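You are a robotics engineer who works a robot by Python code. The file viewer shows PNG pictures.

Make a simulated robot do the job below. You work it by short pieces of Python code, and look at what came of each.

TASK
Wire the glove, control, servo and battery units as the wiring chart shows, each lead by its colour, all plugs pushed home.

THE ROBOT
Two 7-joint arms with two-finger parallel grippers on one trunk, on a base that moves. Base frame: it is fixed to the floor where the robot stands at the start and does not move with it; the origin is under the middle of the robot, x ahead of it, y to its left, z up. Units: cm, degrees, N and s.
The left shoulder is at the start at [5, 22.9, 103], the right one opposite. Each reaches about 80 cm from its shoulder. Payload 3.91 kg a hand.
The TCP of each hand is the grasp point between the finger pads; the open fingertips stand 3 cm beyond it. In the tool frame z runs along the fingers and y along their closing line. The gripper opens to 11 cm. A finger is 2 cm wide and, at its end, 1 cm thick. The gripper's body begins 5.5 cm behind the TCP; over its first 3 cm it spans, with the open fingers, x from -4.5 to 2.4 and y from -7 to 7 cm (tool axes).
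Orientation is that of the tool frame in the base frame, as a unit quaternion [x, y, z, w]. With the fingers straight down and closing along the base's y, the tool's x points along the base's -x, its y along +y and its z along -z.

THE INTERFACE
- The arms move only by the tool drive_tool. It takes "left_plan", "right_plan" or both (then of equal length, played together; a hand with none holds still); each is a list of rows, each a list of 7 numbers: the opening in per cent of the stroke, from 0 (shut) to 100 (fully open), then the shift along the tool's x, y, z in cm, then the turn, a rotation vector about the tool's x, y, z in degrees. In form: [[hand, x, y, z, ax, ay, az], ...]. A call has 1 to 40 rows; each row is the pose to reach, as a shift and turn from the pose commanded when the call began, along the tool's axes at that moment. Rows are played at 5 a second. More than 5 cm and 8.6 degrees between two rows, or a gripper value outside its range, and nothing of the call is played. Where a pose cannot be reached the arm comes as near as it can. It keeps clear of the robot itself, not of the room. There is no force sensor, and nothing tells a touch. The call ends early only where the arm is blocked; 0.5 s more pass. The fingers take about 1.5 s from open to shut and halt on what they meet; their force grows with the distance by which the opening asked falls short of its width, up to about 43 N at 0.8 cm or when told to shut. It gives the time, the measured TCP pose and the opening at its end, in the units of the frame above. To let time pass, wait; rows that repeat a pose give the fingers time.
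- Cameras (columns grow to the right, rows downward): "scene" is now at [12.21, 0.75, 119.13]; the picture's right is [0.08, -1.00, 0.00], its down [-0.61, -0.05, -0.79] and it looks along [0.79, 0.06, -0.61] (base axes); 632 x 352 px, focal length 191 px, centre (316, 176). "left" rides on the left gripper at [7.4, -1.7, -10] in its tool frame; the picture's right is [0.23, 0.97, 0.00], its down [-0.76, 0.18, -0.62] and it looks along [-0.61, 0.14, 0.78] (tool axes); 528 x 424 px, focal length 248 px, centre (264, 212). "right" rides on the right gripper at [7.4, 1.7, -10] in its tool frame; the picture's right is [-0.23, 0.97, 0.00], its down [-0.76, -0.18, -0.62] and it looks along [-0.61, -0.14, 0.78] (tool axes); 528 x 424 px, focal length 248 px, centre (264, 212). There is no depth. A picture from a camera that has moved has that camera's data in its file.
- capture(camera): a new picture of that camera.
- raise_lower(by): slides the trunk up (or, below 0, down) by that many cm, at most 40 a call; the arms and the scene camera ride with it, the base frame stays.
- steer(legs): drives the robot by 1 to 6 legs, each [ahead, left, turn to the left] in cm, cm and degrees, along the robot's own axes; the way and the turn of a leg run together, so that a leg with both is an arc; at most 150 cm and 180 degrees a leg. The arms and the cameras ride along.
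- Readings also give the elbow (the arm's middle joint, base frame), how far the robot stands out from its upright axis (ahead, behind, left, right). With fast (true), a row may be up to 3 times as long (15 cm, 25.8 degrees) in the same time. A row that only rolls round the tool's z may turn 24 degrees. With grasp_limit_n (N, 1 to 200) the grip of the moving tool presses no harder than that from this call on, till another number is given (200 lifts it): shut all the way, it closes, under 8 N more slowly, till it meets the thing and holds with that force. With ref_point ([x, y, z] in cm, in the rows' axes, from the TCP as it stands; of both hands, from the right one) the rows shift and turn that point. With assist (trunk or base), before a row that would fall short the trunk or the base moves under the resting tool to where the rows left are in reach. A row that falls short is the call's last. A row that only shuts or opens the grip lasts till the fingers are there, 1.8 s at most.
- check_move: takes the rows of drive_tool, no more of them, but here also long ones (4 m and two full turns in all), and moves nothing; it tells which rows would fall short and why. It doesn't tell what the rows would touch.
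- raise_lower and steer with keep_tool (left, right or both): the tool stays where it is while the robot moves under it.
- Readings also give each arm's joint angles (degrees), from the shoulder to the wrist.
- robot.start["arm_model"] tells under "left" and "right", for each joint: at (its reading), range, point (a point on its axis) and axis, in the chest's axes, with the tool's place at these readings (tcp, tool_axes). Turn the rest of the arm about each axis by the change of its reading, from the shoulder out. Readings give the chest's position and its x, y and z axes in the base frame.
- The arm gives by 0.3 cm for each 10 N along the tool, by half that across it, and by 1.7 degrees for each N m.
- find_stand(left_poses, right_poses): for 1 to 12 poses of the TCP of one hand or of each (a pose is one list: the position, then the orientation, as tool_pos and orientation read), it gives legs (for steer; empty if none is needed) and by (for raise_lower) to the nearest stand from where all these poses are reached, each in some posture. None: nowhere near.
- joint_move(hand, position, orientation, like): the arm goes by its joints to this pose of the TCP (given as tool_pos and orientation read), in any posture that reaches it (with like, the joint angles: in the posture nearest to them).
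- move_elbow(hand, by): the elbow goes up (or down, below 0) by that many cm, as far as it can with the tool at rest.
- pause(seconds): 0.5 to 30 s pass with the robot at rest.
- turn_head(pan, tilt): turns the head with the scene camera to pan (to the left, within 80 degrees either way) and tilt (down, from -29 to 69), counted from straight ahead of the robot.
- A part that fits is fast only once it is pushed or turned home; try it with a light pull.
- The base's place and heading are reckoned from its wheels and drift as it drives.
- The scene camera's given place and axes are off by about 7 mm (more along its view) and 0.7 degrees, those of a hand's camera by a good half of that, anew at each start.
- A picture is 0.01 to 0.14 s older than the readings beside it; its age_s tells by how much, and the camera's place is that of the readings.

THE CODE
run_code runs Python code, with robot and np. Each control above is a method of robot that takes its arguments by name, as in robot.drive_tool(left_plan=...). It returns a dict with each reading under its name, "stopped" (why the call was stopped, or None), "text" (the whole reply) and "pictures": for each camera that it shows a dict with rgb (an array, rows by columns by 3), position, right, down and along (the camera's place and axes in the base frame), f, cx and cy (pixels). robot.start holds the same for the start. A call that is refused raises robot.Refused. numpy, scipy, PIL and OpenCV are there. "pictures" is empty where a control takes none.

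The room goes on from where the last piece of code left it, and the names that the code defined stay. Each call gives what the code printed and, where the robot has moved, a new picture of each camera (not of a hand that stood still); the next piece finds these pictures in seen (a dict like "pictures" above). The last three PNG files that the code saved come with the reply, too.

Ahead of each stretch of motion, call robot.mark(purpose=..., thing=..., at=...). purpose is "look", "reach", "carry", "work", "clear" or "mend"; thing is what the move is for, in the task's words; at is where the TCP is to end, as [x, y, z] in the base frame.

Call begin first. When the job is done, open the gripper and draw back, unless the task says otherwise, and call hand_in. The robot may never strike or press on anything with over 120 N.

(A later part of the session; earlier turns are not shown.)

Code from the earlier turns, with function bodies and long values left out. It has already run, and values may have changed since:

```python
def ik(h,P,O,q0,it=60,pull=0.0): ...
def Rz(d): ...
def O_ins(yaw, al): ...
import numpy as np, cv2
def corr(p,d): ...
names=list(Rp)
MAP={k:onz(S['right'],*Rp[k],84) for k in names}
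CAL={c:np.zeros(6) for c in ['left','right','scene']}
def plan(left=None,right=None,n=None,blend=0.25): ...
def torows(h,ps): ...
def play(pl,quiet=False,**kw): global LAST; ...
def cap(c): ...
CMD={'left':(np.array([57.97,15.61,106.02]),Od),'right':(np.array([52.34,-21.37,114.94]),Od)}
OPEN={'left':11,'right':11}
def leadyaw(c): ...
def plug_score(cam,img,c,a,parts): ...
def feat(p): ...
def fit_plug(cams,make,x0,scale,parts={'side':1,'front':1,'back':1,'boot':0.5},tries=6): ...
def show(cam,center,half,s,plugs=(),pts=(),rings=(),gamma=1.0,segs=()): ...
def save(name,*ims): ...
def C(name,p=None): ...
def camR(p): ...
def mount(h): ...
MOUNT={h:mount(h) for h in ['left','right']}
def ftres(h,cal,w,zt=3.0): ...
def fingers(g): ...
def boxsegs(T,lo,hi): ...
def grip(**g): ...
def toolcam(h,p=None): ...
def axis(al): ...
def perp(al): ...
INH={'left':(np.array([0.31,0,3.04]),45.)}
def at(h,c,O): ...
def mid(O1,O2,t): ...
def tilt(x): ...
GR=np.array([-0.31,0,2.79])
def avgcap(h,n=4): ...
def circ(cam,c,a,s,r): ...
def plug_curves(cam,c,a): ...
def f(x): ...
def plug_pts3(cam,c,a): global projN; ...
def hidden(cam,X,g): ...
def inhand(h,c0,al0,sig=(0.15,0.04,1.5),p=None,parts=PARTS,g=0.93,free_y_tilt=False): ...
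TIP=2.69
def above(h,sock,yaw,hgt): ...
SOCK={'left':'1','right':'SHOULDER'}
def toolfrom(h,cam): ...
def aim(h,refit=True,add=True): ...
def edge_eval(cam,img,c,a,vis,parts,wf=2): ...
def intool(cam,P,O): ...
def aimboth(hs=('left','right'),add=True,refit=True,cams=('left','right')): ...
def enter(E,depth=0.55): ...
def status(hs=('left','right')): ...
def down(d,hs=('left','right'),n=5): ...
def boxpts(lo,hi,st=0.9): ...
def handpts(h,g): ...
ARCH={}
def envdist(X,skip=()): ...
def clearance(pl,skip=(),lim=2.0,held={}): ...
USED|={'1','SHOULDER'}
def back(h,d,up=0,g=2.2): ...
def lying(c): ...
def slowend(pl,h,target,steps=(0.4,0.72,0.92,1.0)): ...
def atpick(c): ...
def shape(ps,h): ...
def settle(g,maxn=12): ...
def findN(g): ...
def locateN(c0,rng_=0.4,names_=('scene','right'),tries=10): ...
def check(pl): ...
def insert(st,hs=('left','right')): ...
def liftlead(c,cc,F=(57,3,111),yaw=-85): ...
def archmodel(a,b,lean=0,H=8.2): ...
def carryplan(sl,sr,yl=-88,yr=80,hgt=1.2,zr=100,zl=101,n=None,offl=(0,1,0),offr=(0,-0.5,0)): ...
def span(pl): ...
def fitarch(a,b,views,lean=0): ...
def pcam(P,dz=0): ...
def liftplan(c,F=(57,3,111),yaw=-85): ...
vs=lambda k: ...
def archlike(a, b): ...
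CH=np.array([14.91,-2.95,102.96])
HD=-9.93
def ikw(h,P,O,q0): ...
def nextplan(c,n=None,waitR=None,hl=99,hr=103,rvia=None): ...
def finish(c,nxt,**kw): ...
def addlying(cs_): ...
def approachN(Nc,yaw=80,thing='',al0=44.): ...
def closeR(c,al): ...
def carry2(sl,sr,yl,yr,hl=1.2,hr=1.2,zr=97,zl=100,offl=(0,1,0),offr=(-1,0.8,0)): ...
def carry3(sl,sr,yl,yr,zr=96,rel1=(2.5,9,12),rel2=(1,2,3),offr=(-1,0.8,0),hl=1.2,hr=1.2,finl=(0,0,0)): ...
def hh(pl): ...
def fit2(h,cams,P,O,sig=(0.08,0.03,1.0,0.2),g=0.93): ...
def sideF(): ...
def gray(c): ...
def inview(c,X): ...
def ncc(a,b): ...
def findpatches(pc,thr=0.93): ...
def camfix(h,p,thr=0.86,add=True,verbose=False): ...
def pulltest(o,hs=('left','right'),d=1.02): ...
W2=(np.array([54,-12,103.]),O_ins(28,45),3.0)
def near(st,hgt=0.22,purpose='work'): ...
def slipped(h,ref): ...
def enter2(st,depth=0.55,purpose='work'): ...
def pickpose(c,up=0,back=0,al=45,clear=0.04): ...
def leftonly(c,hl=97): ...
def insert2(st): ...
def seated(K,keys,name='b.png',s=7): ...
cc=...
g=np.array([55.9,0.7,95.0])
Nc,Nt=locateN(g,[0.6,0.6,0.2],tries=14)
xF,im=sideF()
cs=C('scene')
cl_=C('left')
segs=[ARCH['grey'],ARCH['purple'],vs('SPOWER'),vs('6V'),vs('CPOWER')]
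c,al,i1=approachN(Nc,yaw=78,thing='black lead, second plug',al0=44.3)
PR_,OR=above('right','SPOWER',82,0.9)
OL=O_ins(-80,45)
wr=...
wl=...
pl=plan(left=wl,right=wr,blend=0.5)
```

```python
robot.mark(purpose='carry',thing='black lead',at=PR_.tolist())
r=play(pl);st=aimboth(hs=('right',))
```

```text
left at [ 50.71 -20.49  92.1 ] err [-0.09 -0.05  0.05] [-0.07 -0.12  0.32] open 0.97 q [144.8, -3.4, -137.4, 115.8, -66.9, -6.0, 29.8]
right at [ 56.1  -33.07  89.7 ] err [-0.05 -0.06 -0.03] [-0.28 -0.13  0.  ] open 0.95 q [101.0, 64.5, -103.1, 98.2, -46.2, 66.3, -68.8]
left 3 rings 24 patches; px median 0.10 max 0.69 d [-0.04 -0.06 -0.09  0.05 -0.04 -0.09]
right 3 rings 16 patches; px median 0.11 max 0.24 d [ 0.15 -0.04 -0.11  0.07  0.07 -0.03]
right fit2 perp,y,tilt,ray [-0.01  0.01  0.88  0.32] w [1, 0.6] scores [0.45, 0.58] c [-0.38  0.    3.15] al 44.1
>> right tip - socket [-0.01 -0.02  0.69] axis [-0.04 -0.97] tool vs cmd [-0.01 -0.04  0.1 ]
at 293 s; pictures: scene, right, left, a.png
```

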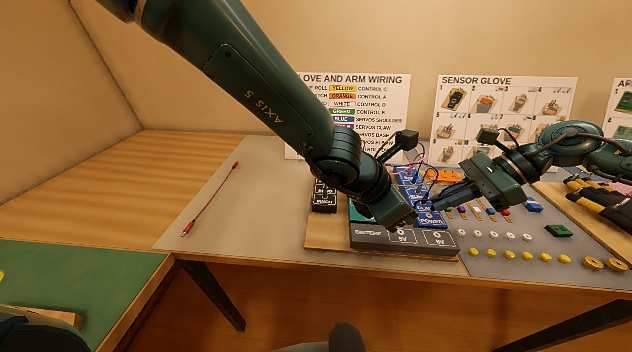

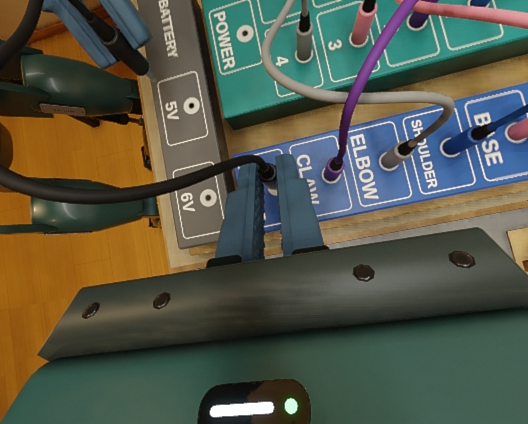

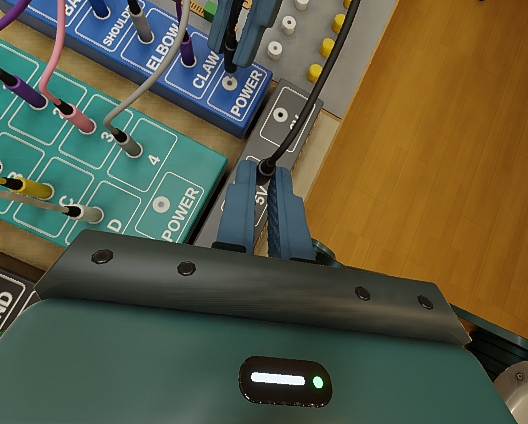

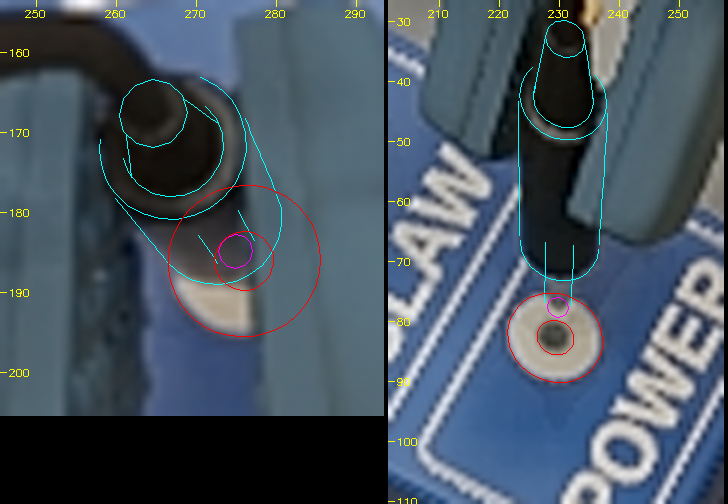

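```python
o=insert2(st)
```

```text
right at [ 56.14 -33.07  89.3 ] err [-0.02 -0.08  0.04] [-0.28 -0.07 -0.15] open 0.95 q [100.4, 64.5, -103.2, 98.2, -46.4, 65.8, -69.1]
left 2 rings 24 patches; px median 0.08 max 0.66 d [-0.04 -0.04 -0.06  0.02 -0.04 -0.09]
right 3 rings 17 patches; px median 0.13 max 0.26 d [-0.03 -0.03 -0.03 -0.01  0.02  0.01]
>> right tip - socket [-0.01  0.02  0.22] axis [-0.14 -0.94] tool vs cmd [-0.01 -0.02  0.1 ]
right at [ 56.05 -33.01  88.79] err [-0.12 -0.    0.3 ] [-0.1  -0.14 -0.43] open 0.95 q [99.5, 64.5, -103.3, 98.1, -46.5, 65.1, -69.7]
left 2 rings 24 patches; px median 0.11 max 0.64 d [-0.05 -0.03 -0.06  0.02 -0.04 -0.09]
right 3 rings 14 patches; px median 0.10 max 0.27 d [ 0.1   0.06 -0.05  0.02  0.03  0.04]
>> right tip - socket [ 0.02  0.02 -0.4 ] tool vs cmd [-0.01  0.    0.25]
right plug shift in hand, px (np.int64(0), np.int64(0)) ncc 0.97
right at [ 56.1  -33.09  87.58] err [-0.07 -0.08  0.87] [ 0.5  -0.35 -0.24] open 0.95 q [97.7, 64.5, -103.2, 97.7, -46.3, 64.0, -71.5]
left 2 rings 24 patches; px median 0.11 max 0.69 d [-0.14  0.03 -0.05 -0.03 -0.06 -0.03]
right 3 rings 12 patches; px median 0.13 max 0.29 d [ 0.06 -0.05 -0.14 -0.    0.08  0.02]
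>> right tip - socket [ 0.03  0.02 -1.43] tool vs cmd [-0.02 -0.06  0.98]
right plug shift in hand, px (np.int64(0), np.int64(0)) ncc 0.97
slipped [np.False_]
at 297 s; pictures: scene, right, a.png
```

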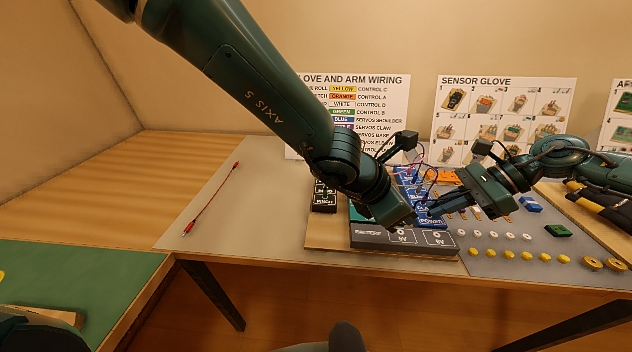

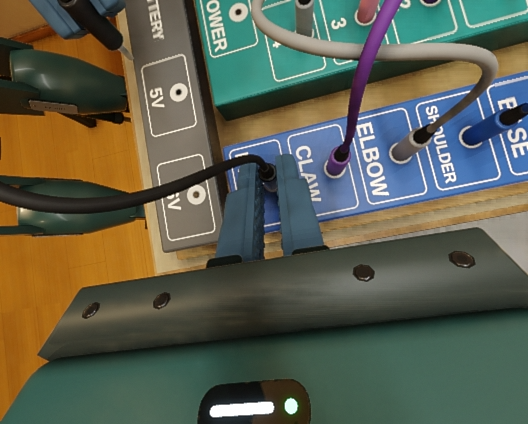

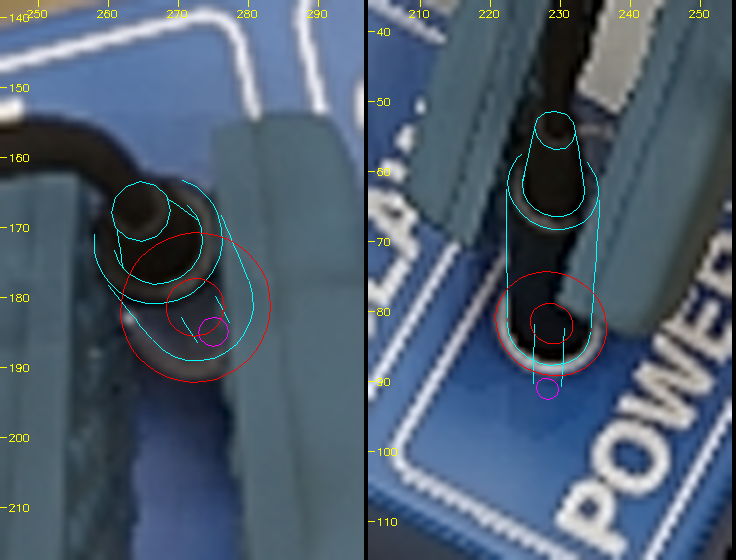

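```python
assert pulltest(o,('right',),1.05)
USED.add('SPOWER')
robot.mark(purpose='clear',thing='black lead',at=back('right',9)[0].tolist())
grip(right=2.2)
b=back('right',5);wr=[b+(2,),back('right',9,up=2,g=2.6)+(3,)]
P0,O0=CMD['left'];PL_,OL=above('left','6V',-80,0.9)
wl=[(P0+[0,-0.2,0],O0,0,1.5),(PL_+[0,0.2,1.8],OL,0,3.5),(PL_,OL,0,2)]
pl=plan(left=wl,right=wr,blend=0.5);clearance(pl,held=['left'],lim=2.5)
if check(pl):
    robot.mark(purpose='carry',thing='black lead',at=PL_.tolist());r=play(pl);st=aimboth(hs=('left',))
```

```text
right at [ 56.13 -33.06  87.6 ] err [-0.04 -0.05 -0.16] [ 0.09  0.05 -0.09] open 0.95 q [98.0, 64.5, -103.1, 98.0, -46.9, 64.4, -70.5]
left 2 rings 23 patches; px median 0.10 max 0.61 d [-0.14  0.05 -0.   -0.04 -0.01 -0.03]
right 2 rings 13 patches; px median 0.16 max 0.59 d [ 0.03  0.   -0.    0.05 -0.    0.03]
>> right tip - socket [ 0.03  0.01 -1.42] tool vs cmd [ 0.   -0.03 -0.05]
right open 2.23 None
left 9 rows; plug-units 0.9@8
right 9 rows; finger-plugSPOWER 0.6@0, finger-plugCLAW 1.3@0, finger-units 1.5@0, finger-archpurple 1.5@0
hand-hand 5.8@5
every row is in reach
left at [ 50.67 -27.91  89.47] err [-0.15  0.05 -0.06] [-0.08 -0.03  0.11] open 0.97 q [138.4, -15.4, -135.0, 102.0, -62.9, -3.9, 30.9]
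right at [ 55.14 -39.18  96.46] err [-0.18 -0.07  0.13] [-0.1  -0.05 -0.22] open 2.63 q [105.3, 68.2, -97.0, 90.3, -44.0, 81.5, -70.0]
left 0 rings 7 patches; px median 0.08 max 0.13 d [-0.07  0.06 -0.14 -0.01 -0.12  0.04]
right 2 rings 22 patches; px median 0.09 max 0.16 d [ 0.03  0.07 -0.02 -0.07  0.07  0.06]
left fit2 perp,y,tilt,ray [ 0.    0.01  0.37 -0.21] w [1, 0.6] scores [0.56, 0.39] c [0.35 0.01 2.96] al 45.4
>> left tip - socket [0.03 0.17 1.08] axis [0.05 0.39] tool vs cmd [ 0.01  0.09 -0.03]
at 301 s; pictures: scene, right, left, a.png
```

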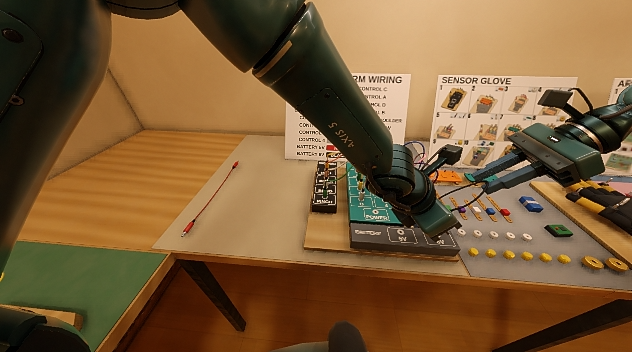

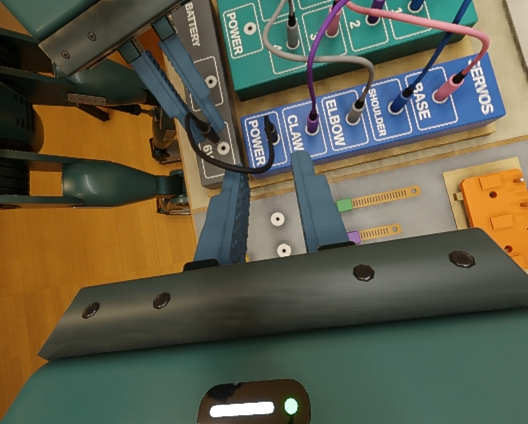

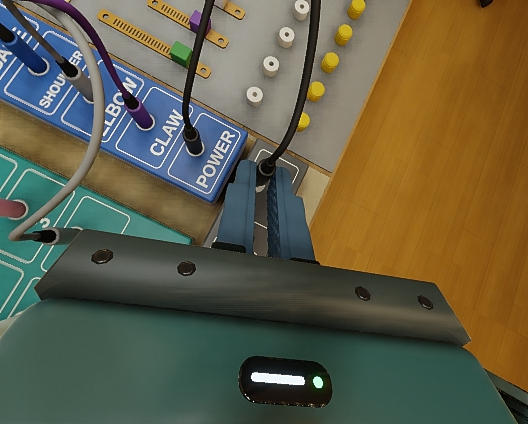

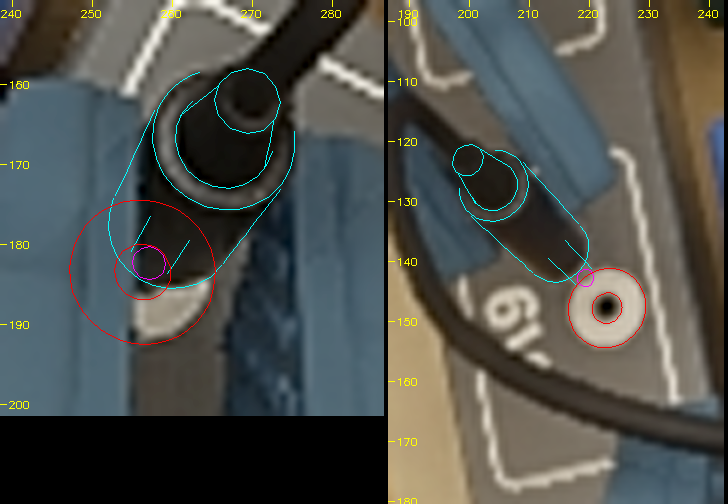

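```python
c,al=INH['left'];rd=c-corr(MOUNT['left'],CAL['left'])['position'];rd/=np.linalg.norm(rd);INH['left']=(c+0.07*rd,45.2)
st=aimboth(hs=('left',),refit=False)
o=insert2(st)
```

```text
left 0 rings 7 patches; px median 0.08 max 0.13 d [-0.07  0.06 -0.14 -0.01 -0.12  0.04]
right 2 rings 22 patches; px median 0.09 max 0.16 d [ 0.03  0.07 -0.02 -0.07  0.07  0.06]
>> left tip - socket [0.02 0.14 1.01] axis [0.08 0.22] tool vs cmd [ 0.01  0.09 -0.03]
left at [ 50.85 -28.24  88.77] err [ 0.06 -0.14  0.03] [ 0.03 -0.07  0.21] open 0.97 q [138.7, -17.3, -136.6, 101.6, -63.7, -6.1, 33.0]
left 0 rings 8 patches; px median 0.07 max 0.25 d [-0.18  0.08 -0.02 -0.09 -0.09  0.08]
right 1 rings 23 patches; px median 0.08 max 0.20 d [ 0.03  0.07 -0.02 -0.06  0.07  0.04]
>> left tip - socket [0.07 0.01 0.22] axis [0.12 0.18] tool vs cmd [ 0.07  0.1  -0.03]
left at [ 50.66 -28.2   88.03] err [-0.06 -0.09  0.06] [-0.33 -0.1   0.21] open 0.97 q [138.2, -18.0, -137.3, 101.9, -56.9, -7.3, 26.2]
left 0 rings 10 patches; px median 0.13 max 0.20 d [-0.06  0.08  0.05 -0.06 -0.04  0.05]
right 1 rings 22 patches; px median 0.09 max 0.17 d [ 0.02  0.07 -0.03 -0.07  0.07  0.05]
>> left tip - socket [-0.01 -0.01 -0.39] tool vs cmd [0.08 0.13 0.12]
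left plug shift in hand, px (np.int64(0), np.int64(0)) ncc 1.0
left at [ 50.68 -28.08  87.08] err [-0.04  0.03  0.89] [-1.03 -0.37  0.13] open 0.97 q [136.7, -19.0, -138.3, 102.0, -47.0, -9.4, 15.9]
left 0 rings 9 patches; px median 0.13 max 0.24 d [-0.12  0.22 -0.   -0.06 -0.09  0.07]
right 1 rings 18 patches; px median 0.08 max 0.16 d [ 0.09 -0.11 -0.12  0.12  0.14 -0.01]
>> left tip - socket [ 0.02 -0.04 -1.46] tool vs cmd [0.07 0.14 0.8 ]
left plug shift in hand, px (np.int64(0), np.int64(0)) ncc 0.98
slipped [np.False_]
at 305 s; pictures: scene, left, a.png
```

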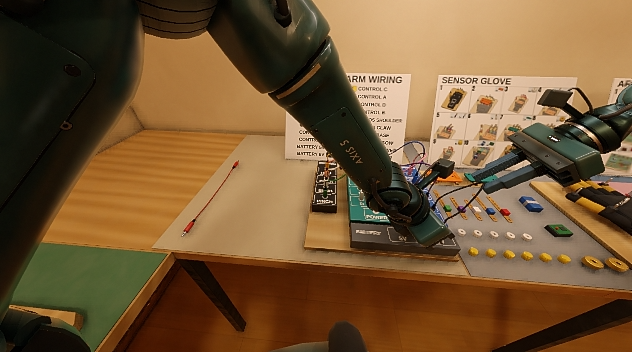

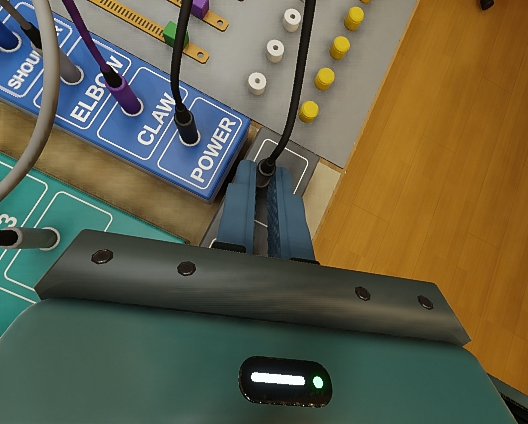

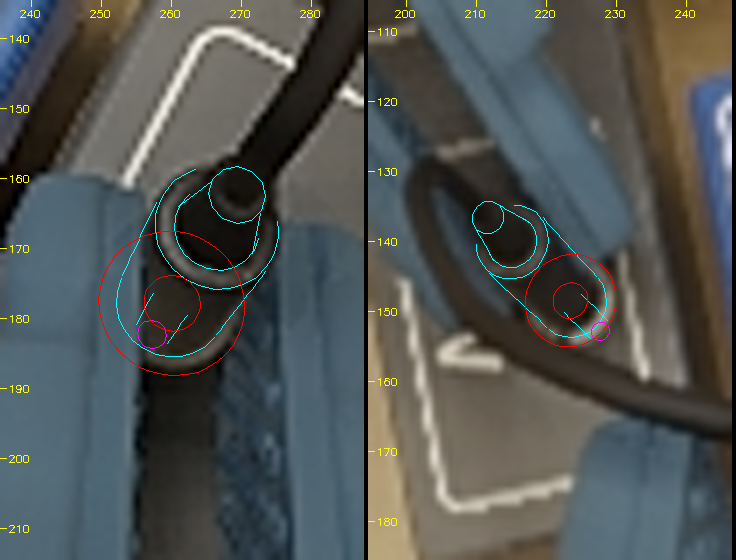

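```python
assert pulltest(o,('left',),1.0)
USED.add('6V');lying('red')
cs=C('scene');cr=C('right');cl_=C('left')
save('b.png',show(cs,(465,200),(45,45),8),show(cr,(240,150),(55,45),8))
Pp,Op=pickpose('red');b=back('left',5);keepo=dict(OPEN);OPEN['left']=2.2
wl=[b+(2,),(np.array([56,-5,103.]),mid(b[1],Op,0.1),2.2),(np.array([68,12,100.]),mid(b[1],Op,0.55),2.2),(Pp+[-2,0.3,6],Op,2.2),(Pp+[-0.3,0,1.3],Op,2.2,2.2),(Pp,Op,2.2,1.8)]
b2=back('right',4,g=2.6);wr=[b2+(2,),(np.array([54,-40,105.]),b2[1],2.8,5),(np.array([54,-26,105.]),mid(b2[1],W2[1],0.5),3,7),W2+(8,)]
pl=plan(left=wl,right=wr,blend=0.5);clearance(pl);OPEN.update(keepo);check(pl)
q=np.array(LAST['left_joint angles'])
for i,(P,O,g) in enumerate(pl['left']):
    q,e=ik('left',Rz(-HD)@(P-CH),Rz(-HD)@O,q)
    if i%3==0: print(i,np.round(q),round(e,2))
```

```text
left at [ 50.66 -28.21  87.  ] err [-0.06 -0.1  -0.19] [-0.05 -0.33  0.23] open 0.97 q [136.6, -18.4, -137.4, 101.7, -47.2, -7.4, 15.8]
left 0 rings 8 patches; px median 0.12 max 0.17 d [-0.12 -0.    0.04 -0.01 -0.05  0.06]
right 1 rings 19 patches; px median 0.08 max 0.16 d [ 0.07 -0.06 -0.04  0.06  0.08 -0.01]
>> left tip - socket [ 0.01 -0.02 -1.46] tool vs cmd [ 0.07  0.09 -0.16]
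red far plug off by [-0.    0.03] 0.83
left 29 rows; finger-table 0.1@28, finger-plug6V 0.5@0, finger-units 1.2@0
right 29 rows; 
hand-hand 10.9@0
every row is in reach
0 [ 137.  -16. -136.  103.  -48.   -6.   15.] 0.0
3 [ 141.    3. -132.  114.  -55.    4.   11.] 0.01
6 [ 138.   31. -121.  118.  -55.   31.   -9.] 0.0
9 [ 137.   44. -118.  114.  -52.   51.  -33.] 0.0
12 [ 136.   48. -119.  108.  -59.   62.  -57.] 0.0
15 [ 135.   52. -122.  105.  -70.   67.  -80.] 0.0
18 [ 132.   55. -126.  104.  -85.   61.  -99.] 0.0
21 [ 127.   58. -132.  102. -102.   50. -115.] 0.0
24 [ 119.   58. -135.   96. -116.   37. -121.] 0.0
27 [ 113.   55. -135.   92. -121.   32. -117.] 0.01
at 306 s; pictures: scene, a.png, b.png
```

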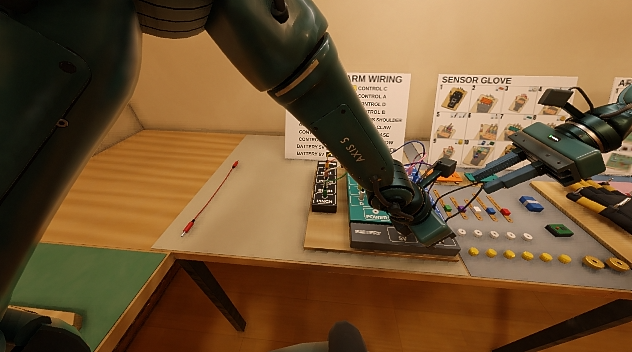

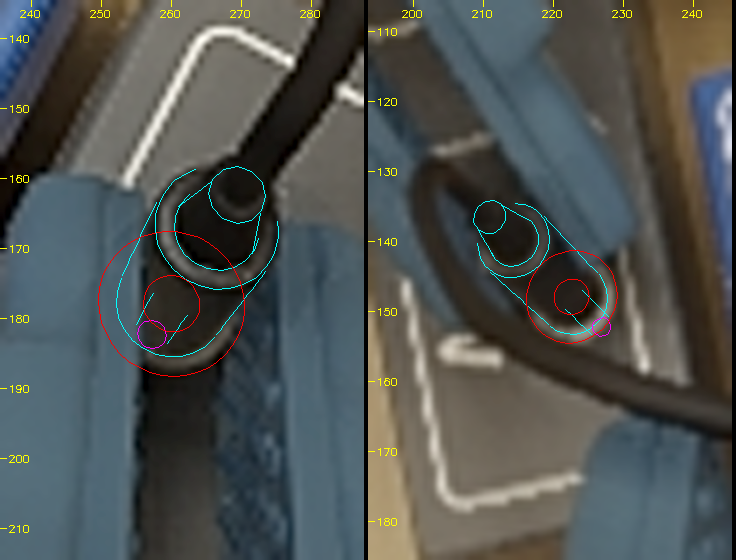

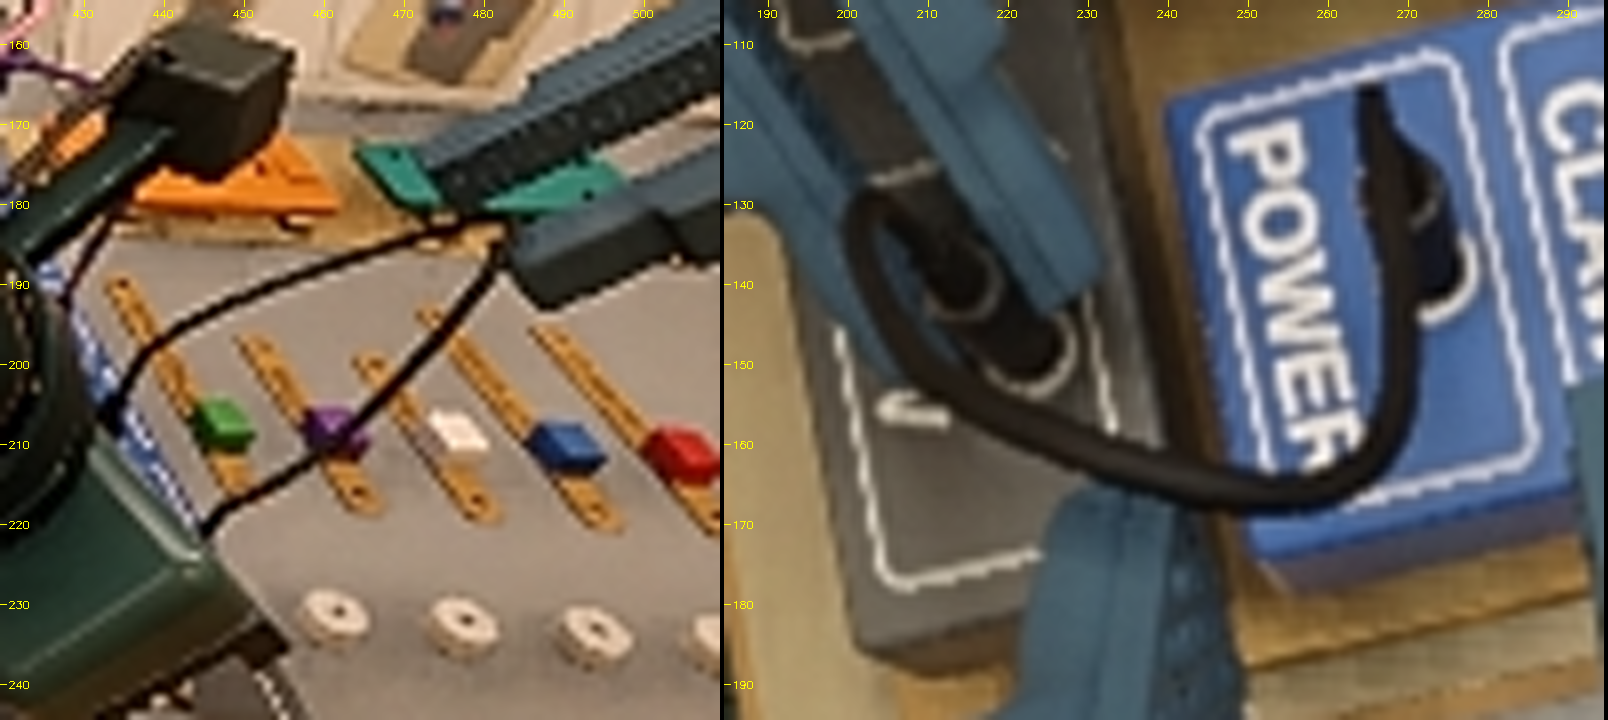

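```python
robot.mark(purpose='clear',thing='black lead',at=b[0].tolist())
grip(left=2.2)
pl=plan(left=wl,right=wr,blend=0.5)
robot.mark(purpose='reach',thing='red lead',at=Pp.tolist());play(pl);cc=atpick('red')
```

```text
left open 2.13 None
left at [81.75 23.15 82.84] err [-0.01 -0.01  0.13] [-0.07 -0.37  0.07] open 2.18 q [105.3, 58.6, -123.8, 91.6, -122.7, 36.0, -121.1]
right at [ 53.89 -12.05 103.01] err [-0.11 -0.05  0.01] [-0.19 -0.03 -0.  ] open 2.95 q [135.0, 36.1, -106.3, 127.5, -93.9, 51.3, 62.4]
left perp,y,tilt,ytilt [ 0.01  0.08 -0.18  0.08] score 0.69 c [ 0.27 -0.02  3.05] al 44.8
expected [ 0.26 -0.1   3.04]
at 313 s; pictures: scene, right, left, a.png
```

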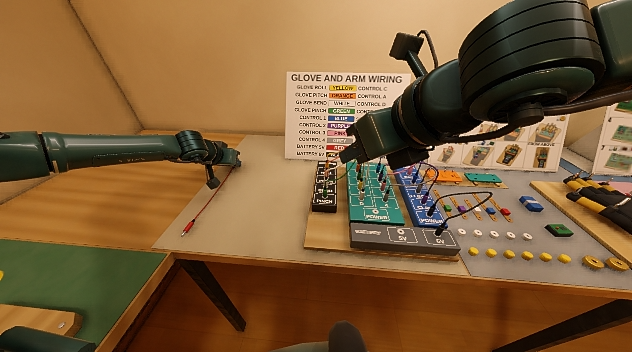

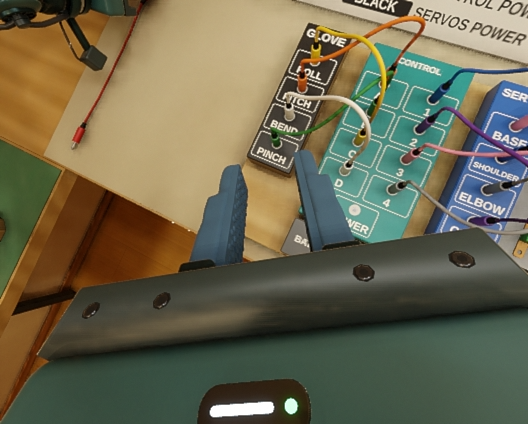

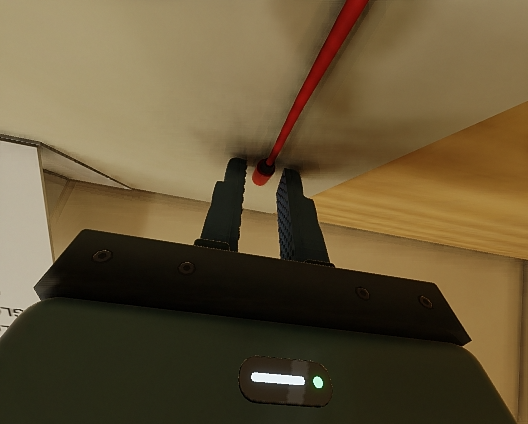

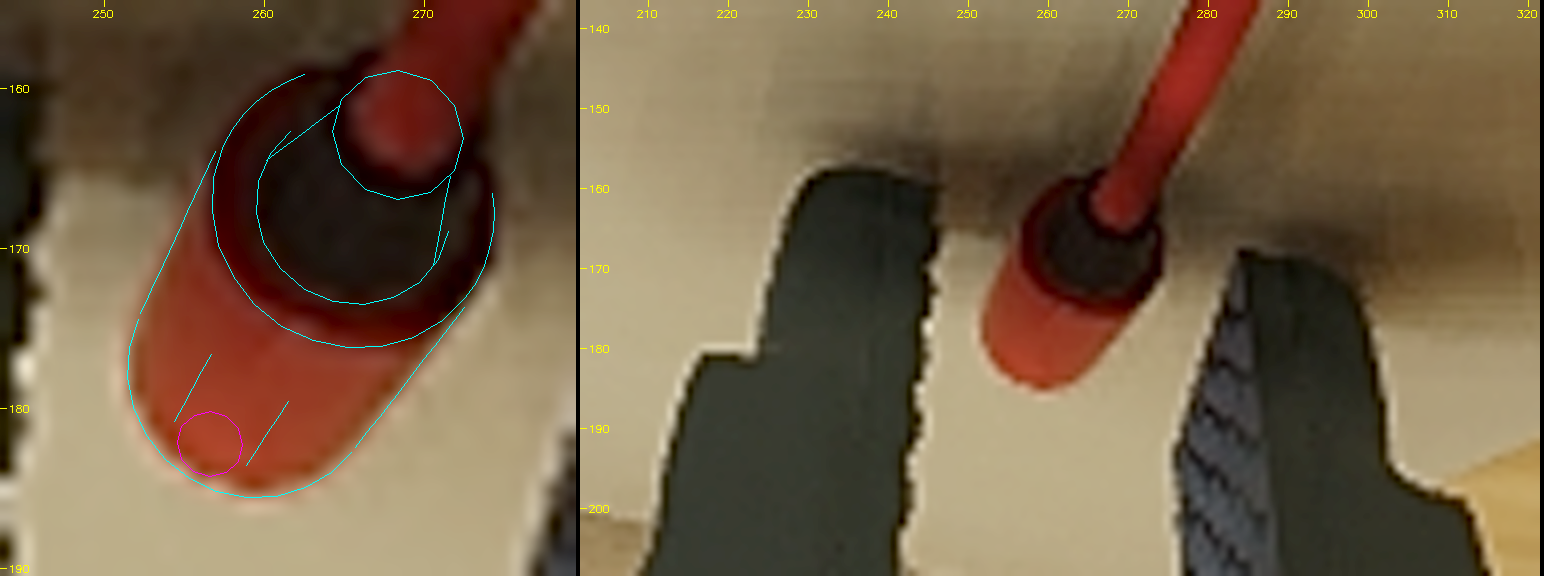

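```python
import inspect
robot.mark(purpose='reach',thing='red lead',at=CMD['left'][0].tolist())
liftlead('red',cc,F=(61,4,112),yaw=-85); robot.pause(seconds=4)
g=np.array([59.9,1.2,94.0]);settle(g,20);Nc,Nt=locateN(g,[0.6,0.6,0.2],tries=14); xF,im=sideF(); save('b.png',im)
```

```text
left open 0.98 None
left 32 rows; finger-table 0.1@0, plug-table 0.5@0
hand-hand 15.9@31
every row is in reach
left at [ 60.82   6.39 113.99] err [ 0.01  0.02 -0.06] [ 0.04  0.12 -0.05] open 0.98 q [137.5, 56.1, -107.0, 97.0, -36.9, 71.3, -32.8]
motion [6. 7.]
N [59.88  0.99 94.08] tilt [-1.07  0.42] score 0.83
F right,up [-0.06  0.05] 0.77
at 325 s; pictures: scene, left, a.png, b.png
```

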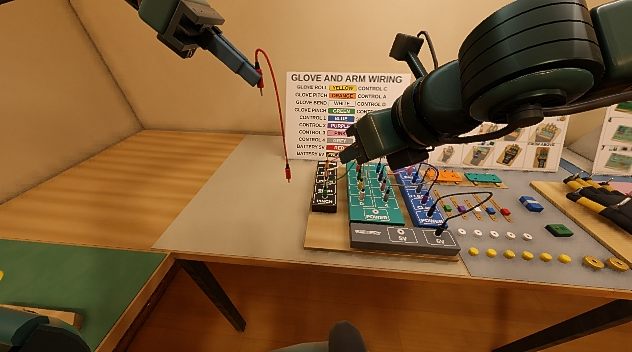

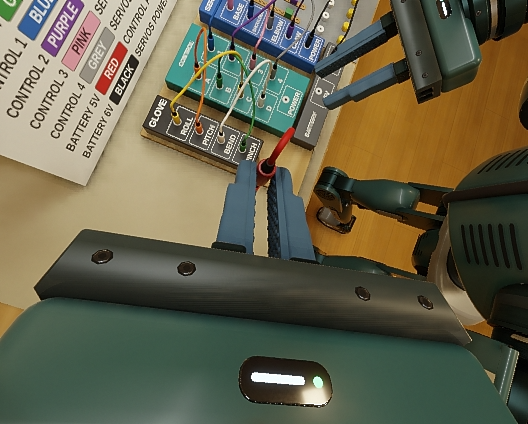

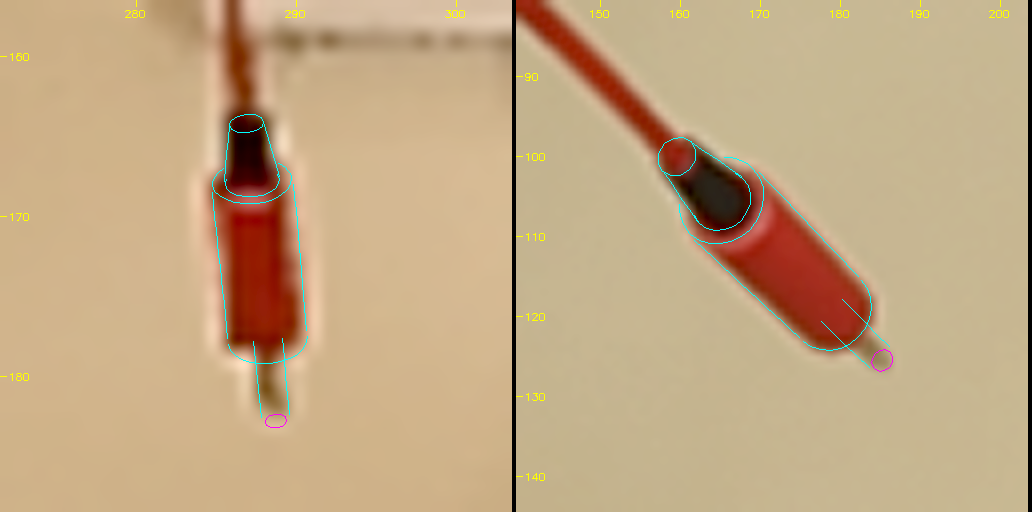

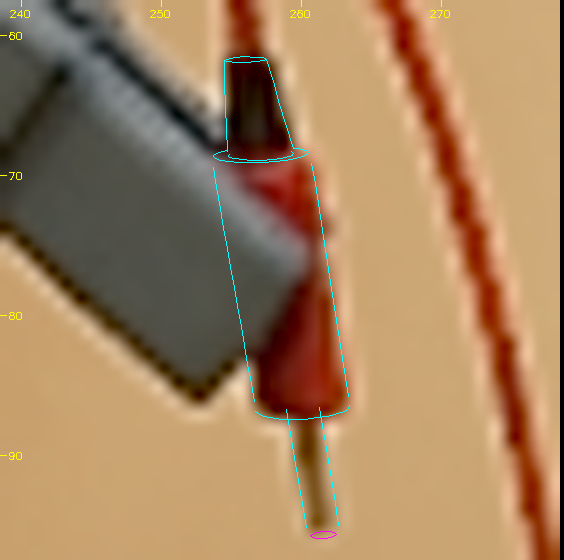

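```python
c,al,i1=approachN(Nc,yaw=20,thing='red lead, second plug',al0=46)
print(c,al,GR,np.linalg.norm(c-GR))
if np.linalg.norm(c-GR)<0.5:
    i2=closeR(c,al); save('a.png',i1,i2)
else: save('a.png',i1)
print(INH)
```

```text
right 9 rows; 
hand-hand 4.6@8
every row is in reach
right at [58.13  0.4  96.24] err [-0.1   0.01 -0.03] [-0.15  0.07 -0.1 ] open 2.95 q [126.8, 4.8, -108.8, 111.3, -109.0, 54.6, 90.1]
right perp,y,tilt,ytilt [ 0.13 -0.07 -0.15 -1.24] score 0.83 c [-0.22 -0.07  2.88] al 45.8
[-0.22 -0.07  2.88] 45.84565850471779 [-0.31  0.    2.79] 0.14886217752475722
right open 0.89 None
right perp,y,tilt,ytilt [ 0.02  0.   -0.26  0.12] score 0.74 c [-0.2  0.   2.9] al 45.6
{'left': (array([0.23, 0.02, 3.13]), 45.0), 'right': (array([-0.2,  0. ,  2.9]), np.float64(45.58366672409019))}
at 328 s; pictures: scene, right, a.png
```

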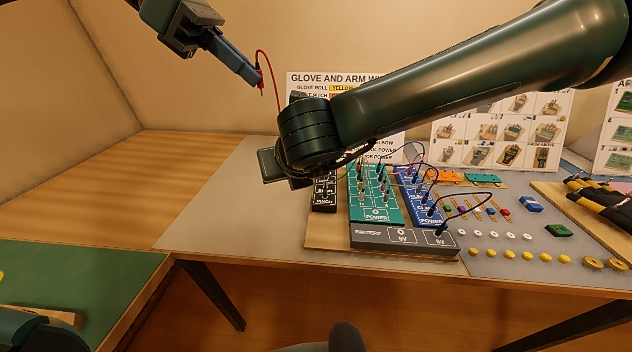

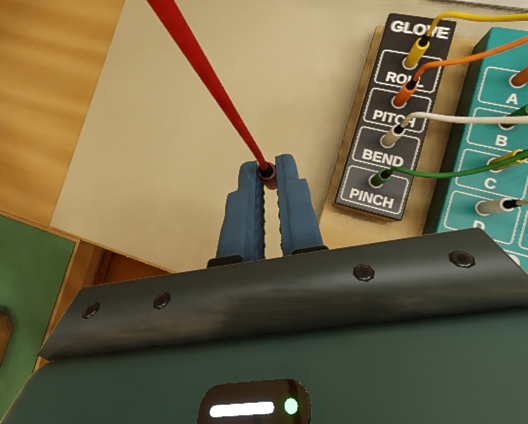

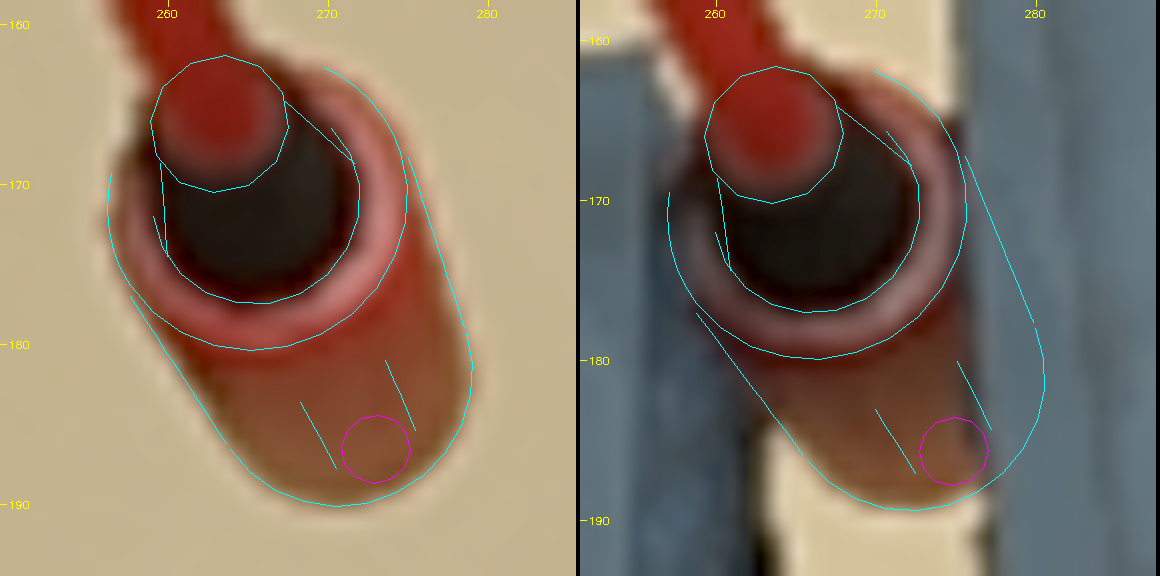

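```python
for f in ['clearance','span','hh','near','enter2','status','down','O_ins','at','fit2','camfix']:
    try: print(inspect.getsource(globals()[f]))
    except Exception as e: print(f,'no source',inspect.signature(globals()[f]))
print({k:MAP[k] for k in names}); print(ARCH)
THING='red lead plugs'
cL5=MAP['5V']+[0,0,TIP+0.9]
finl=np.array([57,-7.5,93])-cL5
pl=carry3('5V','CPOWER',-80,-10,finl=finl,hr=0.9)
clearance(pl,held=['left','right'],lim=3);print(span(pl),hh(pl));check(pl)
```

```text
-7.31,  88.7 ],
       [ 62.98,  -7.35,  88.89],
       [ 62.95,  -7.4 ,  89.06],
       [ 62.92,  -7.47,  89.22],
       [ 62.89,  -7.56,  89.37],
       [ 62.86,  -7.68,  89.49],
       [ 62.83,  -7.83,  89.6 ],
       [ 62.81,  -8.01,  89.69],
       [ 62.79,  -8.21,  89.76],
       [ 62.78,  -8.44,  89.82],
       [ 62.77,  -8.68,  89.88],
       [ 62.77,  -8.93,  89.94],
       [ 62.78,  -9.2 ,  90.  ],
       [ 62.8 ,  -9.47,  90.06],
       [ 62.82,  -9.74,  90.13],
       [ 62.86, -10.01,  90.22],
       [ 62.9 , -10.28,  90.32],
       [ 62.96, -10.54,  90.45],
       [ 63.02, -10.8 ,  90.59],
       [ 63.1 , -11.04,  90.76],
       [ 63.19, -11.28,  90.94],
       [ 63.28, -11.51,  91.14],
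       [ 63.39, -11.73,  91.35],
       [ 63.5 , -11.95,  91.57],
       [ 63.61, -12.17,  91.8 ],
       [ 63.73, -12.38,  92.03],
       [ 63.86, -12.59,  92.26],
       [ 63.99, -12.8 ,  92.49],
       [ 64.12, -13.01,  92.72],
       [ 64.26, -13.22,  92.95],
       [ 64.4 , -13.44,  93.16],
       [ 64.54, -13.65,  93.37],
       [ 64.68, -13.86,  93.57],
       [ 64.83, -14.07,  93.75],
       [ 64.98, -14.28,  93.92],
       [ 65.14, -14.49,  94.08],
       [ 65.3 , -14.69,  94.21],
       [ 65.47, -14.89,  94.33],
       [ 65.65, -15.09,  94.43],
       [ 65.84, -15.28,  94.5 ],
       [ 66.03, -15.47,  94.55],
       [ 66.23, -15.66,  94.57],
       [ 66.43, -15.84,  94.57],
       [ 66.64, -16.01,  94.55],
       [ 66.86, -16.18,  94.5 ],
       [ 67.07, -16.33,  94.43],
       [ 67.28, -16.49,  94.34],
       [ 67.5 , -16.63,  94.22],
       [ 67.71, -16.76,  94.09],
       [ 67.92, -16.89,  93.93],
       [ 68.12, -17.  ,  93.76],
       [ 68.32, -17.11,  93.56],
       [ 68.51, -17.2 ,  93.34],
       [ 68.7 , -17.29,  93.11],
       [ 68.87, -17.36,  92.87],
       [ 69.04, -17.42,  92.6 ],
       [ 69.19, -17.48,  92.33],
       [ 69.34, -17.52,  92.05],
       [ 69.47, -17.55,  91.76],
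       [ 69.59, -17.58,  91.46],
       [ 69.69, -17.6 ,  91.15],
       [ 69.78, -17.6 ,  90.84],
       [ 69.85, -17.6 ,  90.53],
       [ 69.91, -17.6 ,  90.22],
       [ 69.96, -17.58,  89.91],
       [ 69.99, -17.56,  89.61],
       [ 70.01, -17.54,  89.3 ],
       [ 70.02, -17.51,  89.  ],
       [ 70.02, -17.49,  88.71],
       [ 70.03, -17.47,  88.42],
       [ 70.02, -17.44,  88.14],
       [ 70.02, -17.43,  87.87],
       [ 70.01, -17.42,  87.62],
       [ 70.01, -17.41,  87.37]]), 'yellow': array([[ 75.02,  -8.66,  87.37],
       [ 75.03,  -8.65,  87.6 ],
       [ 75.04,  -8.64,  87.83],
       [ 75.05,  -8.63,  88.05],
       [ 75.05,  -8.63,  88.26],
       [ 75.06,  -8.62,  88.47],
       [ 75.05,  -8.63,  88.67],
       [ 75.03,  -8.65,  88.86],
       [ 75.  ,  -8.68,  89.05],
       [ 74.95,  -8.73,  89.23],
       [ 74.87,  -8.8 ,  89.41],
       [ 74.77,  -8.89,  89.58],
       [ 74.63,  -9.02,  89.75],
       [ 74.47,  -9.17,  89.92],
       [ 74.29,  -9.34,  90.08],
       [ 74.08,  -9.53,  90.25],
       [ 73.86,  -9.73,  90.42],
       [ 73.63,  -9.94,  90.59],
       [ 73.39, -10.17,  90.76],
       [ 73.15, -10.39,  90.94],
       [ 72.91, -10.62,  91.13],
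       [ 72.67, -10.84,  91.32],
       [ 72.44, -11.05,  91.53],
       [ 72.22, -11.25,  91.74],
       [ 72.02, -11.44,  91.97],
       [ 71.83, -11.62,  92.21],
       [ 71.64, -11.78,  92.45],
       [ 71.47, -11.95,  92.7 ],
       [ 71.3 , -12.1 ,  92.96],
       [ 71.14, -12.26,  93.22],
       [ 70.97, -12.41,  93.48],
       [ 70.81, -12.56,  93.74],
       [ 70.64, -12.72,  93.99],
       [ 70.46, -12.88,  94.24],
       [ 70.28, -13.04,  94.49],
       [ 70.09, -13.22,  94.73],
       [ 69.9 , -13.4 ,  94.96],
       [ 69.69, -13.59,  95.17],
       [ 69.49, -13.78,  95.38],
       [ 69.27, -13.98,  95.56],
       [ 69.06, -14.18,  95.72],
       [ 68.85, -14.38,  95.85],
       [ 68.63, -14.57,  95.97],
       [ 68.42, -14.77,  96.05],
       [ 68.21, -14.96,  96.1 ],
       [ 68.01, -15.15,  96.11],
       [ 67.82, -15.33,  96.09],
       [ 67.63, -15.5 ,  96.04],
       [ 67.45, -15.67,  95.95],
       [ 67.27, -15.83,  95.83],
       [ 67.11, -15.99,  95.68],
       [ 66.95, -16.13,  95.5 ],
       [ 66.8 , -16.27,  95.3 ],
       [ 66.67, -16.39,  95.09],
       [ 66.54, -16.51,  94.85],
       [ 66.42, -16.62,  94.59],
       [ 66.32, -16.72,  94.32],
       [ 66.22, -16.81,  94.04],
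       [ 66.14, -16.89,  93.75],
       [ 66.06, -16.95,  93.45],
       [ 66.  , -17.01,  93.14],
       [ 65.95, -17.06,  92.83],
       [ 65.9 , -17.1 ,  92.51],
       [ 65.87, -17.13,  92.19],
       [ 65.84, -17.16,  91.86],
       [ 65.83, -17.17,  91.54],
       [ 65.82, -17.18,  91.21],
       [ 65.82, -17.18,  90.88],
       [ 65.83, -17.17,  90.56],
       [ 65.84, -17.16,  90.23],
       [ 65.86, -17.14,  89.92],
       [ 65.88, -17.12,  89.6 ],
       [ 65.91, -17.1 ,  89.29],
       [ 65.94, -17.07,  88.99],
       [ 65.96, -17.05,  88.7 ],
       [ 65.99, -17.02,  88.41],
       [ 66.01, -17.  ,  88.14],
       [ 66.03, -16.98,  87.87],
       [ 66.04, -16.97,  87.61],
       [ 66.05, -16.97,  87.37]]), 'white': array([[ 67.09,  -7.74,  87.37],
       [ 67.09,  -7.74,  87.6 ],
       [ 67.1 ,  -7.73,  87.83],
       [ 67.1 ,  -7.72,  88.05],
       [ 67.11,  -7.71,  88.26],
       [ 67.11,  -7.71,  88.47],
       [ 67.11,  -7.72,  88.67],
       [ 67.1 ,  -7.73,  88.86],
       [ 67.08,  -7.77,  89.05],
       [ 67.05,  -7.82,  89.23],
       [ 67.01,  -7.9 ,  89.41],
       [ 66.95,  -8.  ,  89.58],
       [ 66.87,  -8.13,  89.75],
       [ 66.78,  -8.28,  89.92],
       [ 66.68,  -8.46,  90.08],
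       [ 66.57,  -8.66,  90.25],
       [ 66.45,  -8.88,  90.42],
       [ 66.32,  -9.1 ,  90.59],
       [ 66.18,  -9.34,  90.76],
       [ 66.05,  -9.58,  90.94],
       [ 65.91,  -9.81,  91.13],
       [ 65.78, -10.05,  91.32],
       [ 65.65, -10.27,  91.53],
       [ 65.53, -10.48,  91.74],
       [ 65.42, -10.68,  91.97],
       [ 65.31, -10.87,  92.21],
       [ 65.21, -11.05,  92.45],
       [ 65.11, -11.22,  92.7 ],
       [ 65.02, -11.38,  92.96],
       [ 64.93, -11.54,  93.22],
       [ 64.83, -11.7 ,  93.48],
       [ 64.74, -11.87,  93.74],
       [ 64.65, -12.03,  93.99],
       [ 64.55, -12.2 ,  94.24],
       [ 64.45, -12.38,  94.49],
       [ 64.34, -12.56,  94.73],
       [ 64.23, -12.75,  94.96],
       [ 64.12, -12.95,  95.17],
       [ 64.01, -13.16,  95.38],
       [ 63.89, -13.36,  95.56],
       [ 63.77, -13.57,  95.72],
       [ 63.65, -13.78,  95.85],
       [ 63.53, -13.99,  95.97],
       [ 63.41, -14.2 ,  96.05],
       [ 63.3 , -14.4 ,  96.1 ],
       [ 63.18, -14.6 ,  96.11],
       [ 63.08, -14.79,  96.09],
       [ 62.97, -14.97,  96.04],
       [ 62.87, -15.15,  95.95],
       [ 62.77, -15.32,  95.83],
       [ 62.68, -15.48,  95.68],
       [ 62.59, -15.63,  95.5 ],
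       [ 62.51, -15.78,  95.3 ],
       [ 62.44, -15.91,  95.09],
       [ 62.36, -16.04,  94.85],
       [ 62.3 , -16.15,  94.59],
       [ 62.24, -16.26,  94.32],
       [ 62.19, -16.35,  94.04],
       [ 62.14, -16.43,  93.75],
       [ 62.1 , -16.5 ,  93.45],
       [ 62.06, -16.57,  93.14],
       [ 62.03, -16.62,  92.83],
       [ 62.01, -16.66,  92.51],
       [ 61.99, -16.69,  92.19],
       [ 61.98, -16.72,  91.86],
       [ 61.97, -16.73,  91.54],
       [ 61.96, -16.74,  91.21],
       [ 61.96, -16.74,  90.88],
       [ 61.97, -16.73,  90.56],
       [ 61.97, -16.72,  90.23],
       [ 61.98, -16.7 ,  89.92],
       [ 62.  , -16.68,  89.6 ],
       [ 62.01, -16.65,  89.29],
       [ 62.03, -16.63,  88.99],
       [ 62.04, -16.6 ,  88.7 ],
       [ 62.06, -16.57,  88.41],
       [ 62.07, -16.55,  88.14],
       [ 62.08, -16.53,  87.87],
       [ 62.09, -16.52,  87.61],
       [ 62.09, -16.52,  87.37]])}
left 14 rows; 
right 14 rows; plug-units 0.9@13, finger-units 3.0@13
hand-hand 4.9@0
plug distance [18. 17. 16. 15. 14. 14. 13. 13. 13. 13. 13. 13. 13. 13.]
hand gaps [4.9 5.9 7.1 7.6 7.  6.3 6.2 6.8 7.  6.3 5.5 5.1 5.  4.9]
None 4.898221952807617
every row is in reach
at 328 s; pictures: scene
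```

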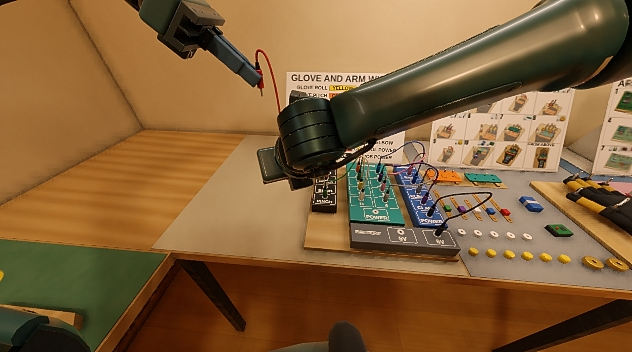

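```python
robot.mark(purpose='carry',thing='red lead',at=pl['right'][-1][0].tolist());play(pl)
st=aimboth(hs=('right',))
```

```text
left at [56.54 -5.24 95.31] err [-0.07 -0.08 -0.04] [ 0.16  0.18 -0.05] open 0.98 q [129.0, 44.6, -123.2, 122.8, -64.3, 28.4, -6.0]
right at [ 55.76 -18.67  89.76] err [-0.13  0.04  0.1 ] [ 0.12  0.11 -0.03] open 0.89 q [126.4, 23.2, -124.4, 132.1, -123.5, 69.3, 118.0]
left 0 rings 21 patches; px median 0.15 max 0.44 d [-0.14  0.03  0.03 -0.06 -0.04  0.01]
right 0 rings 30 patches; px median 0.12 max 0.66 d [ 0.1   0.02 -0.09 -0.05 -0.08 -0.04]
right fit2 perp,y,tilt,ray [0.   0.01 0.2  0.21] w [1, 0.6] scores [0.71, 0.73] c [-0.31 -0.    3.08] al 45.8
>> right tip - socket [-0.07  0.08  0.8 ] axis [-0.23  0.23] tool vs cmd [-0.12  0.07  0.11]
at 331 s; pictures: scene, right, left, a.png
```

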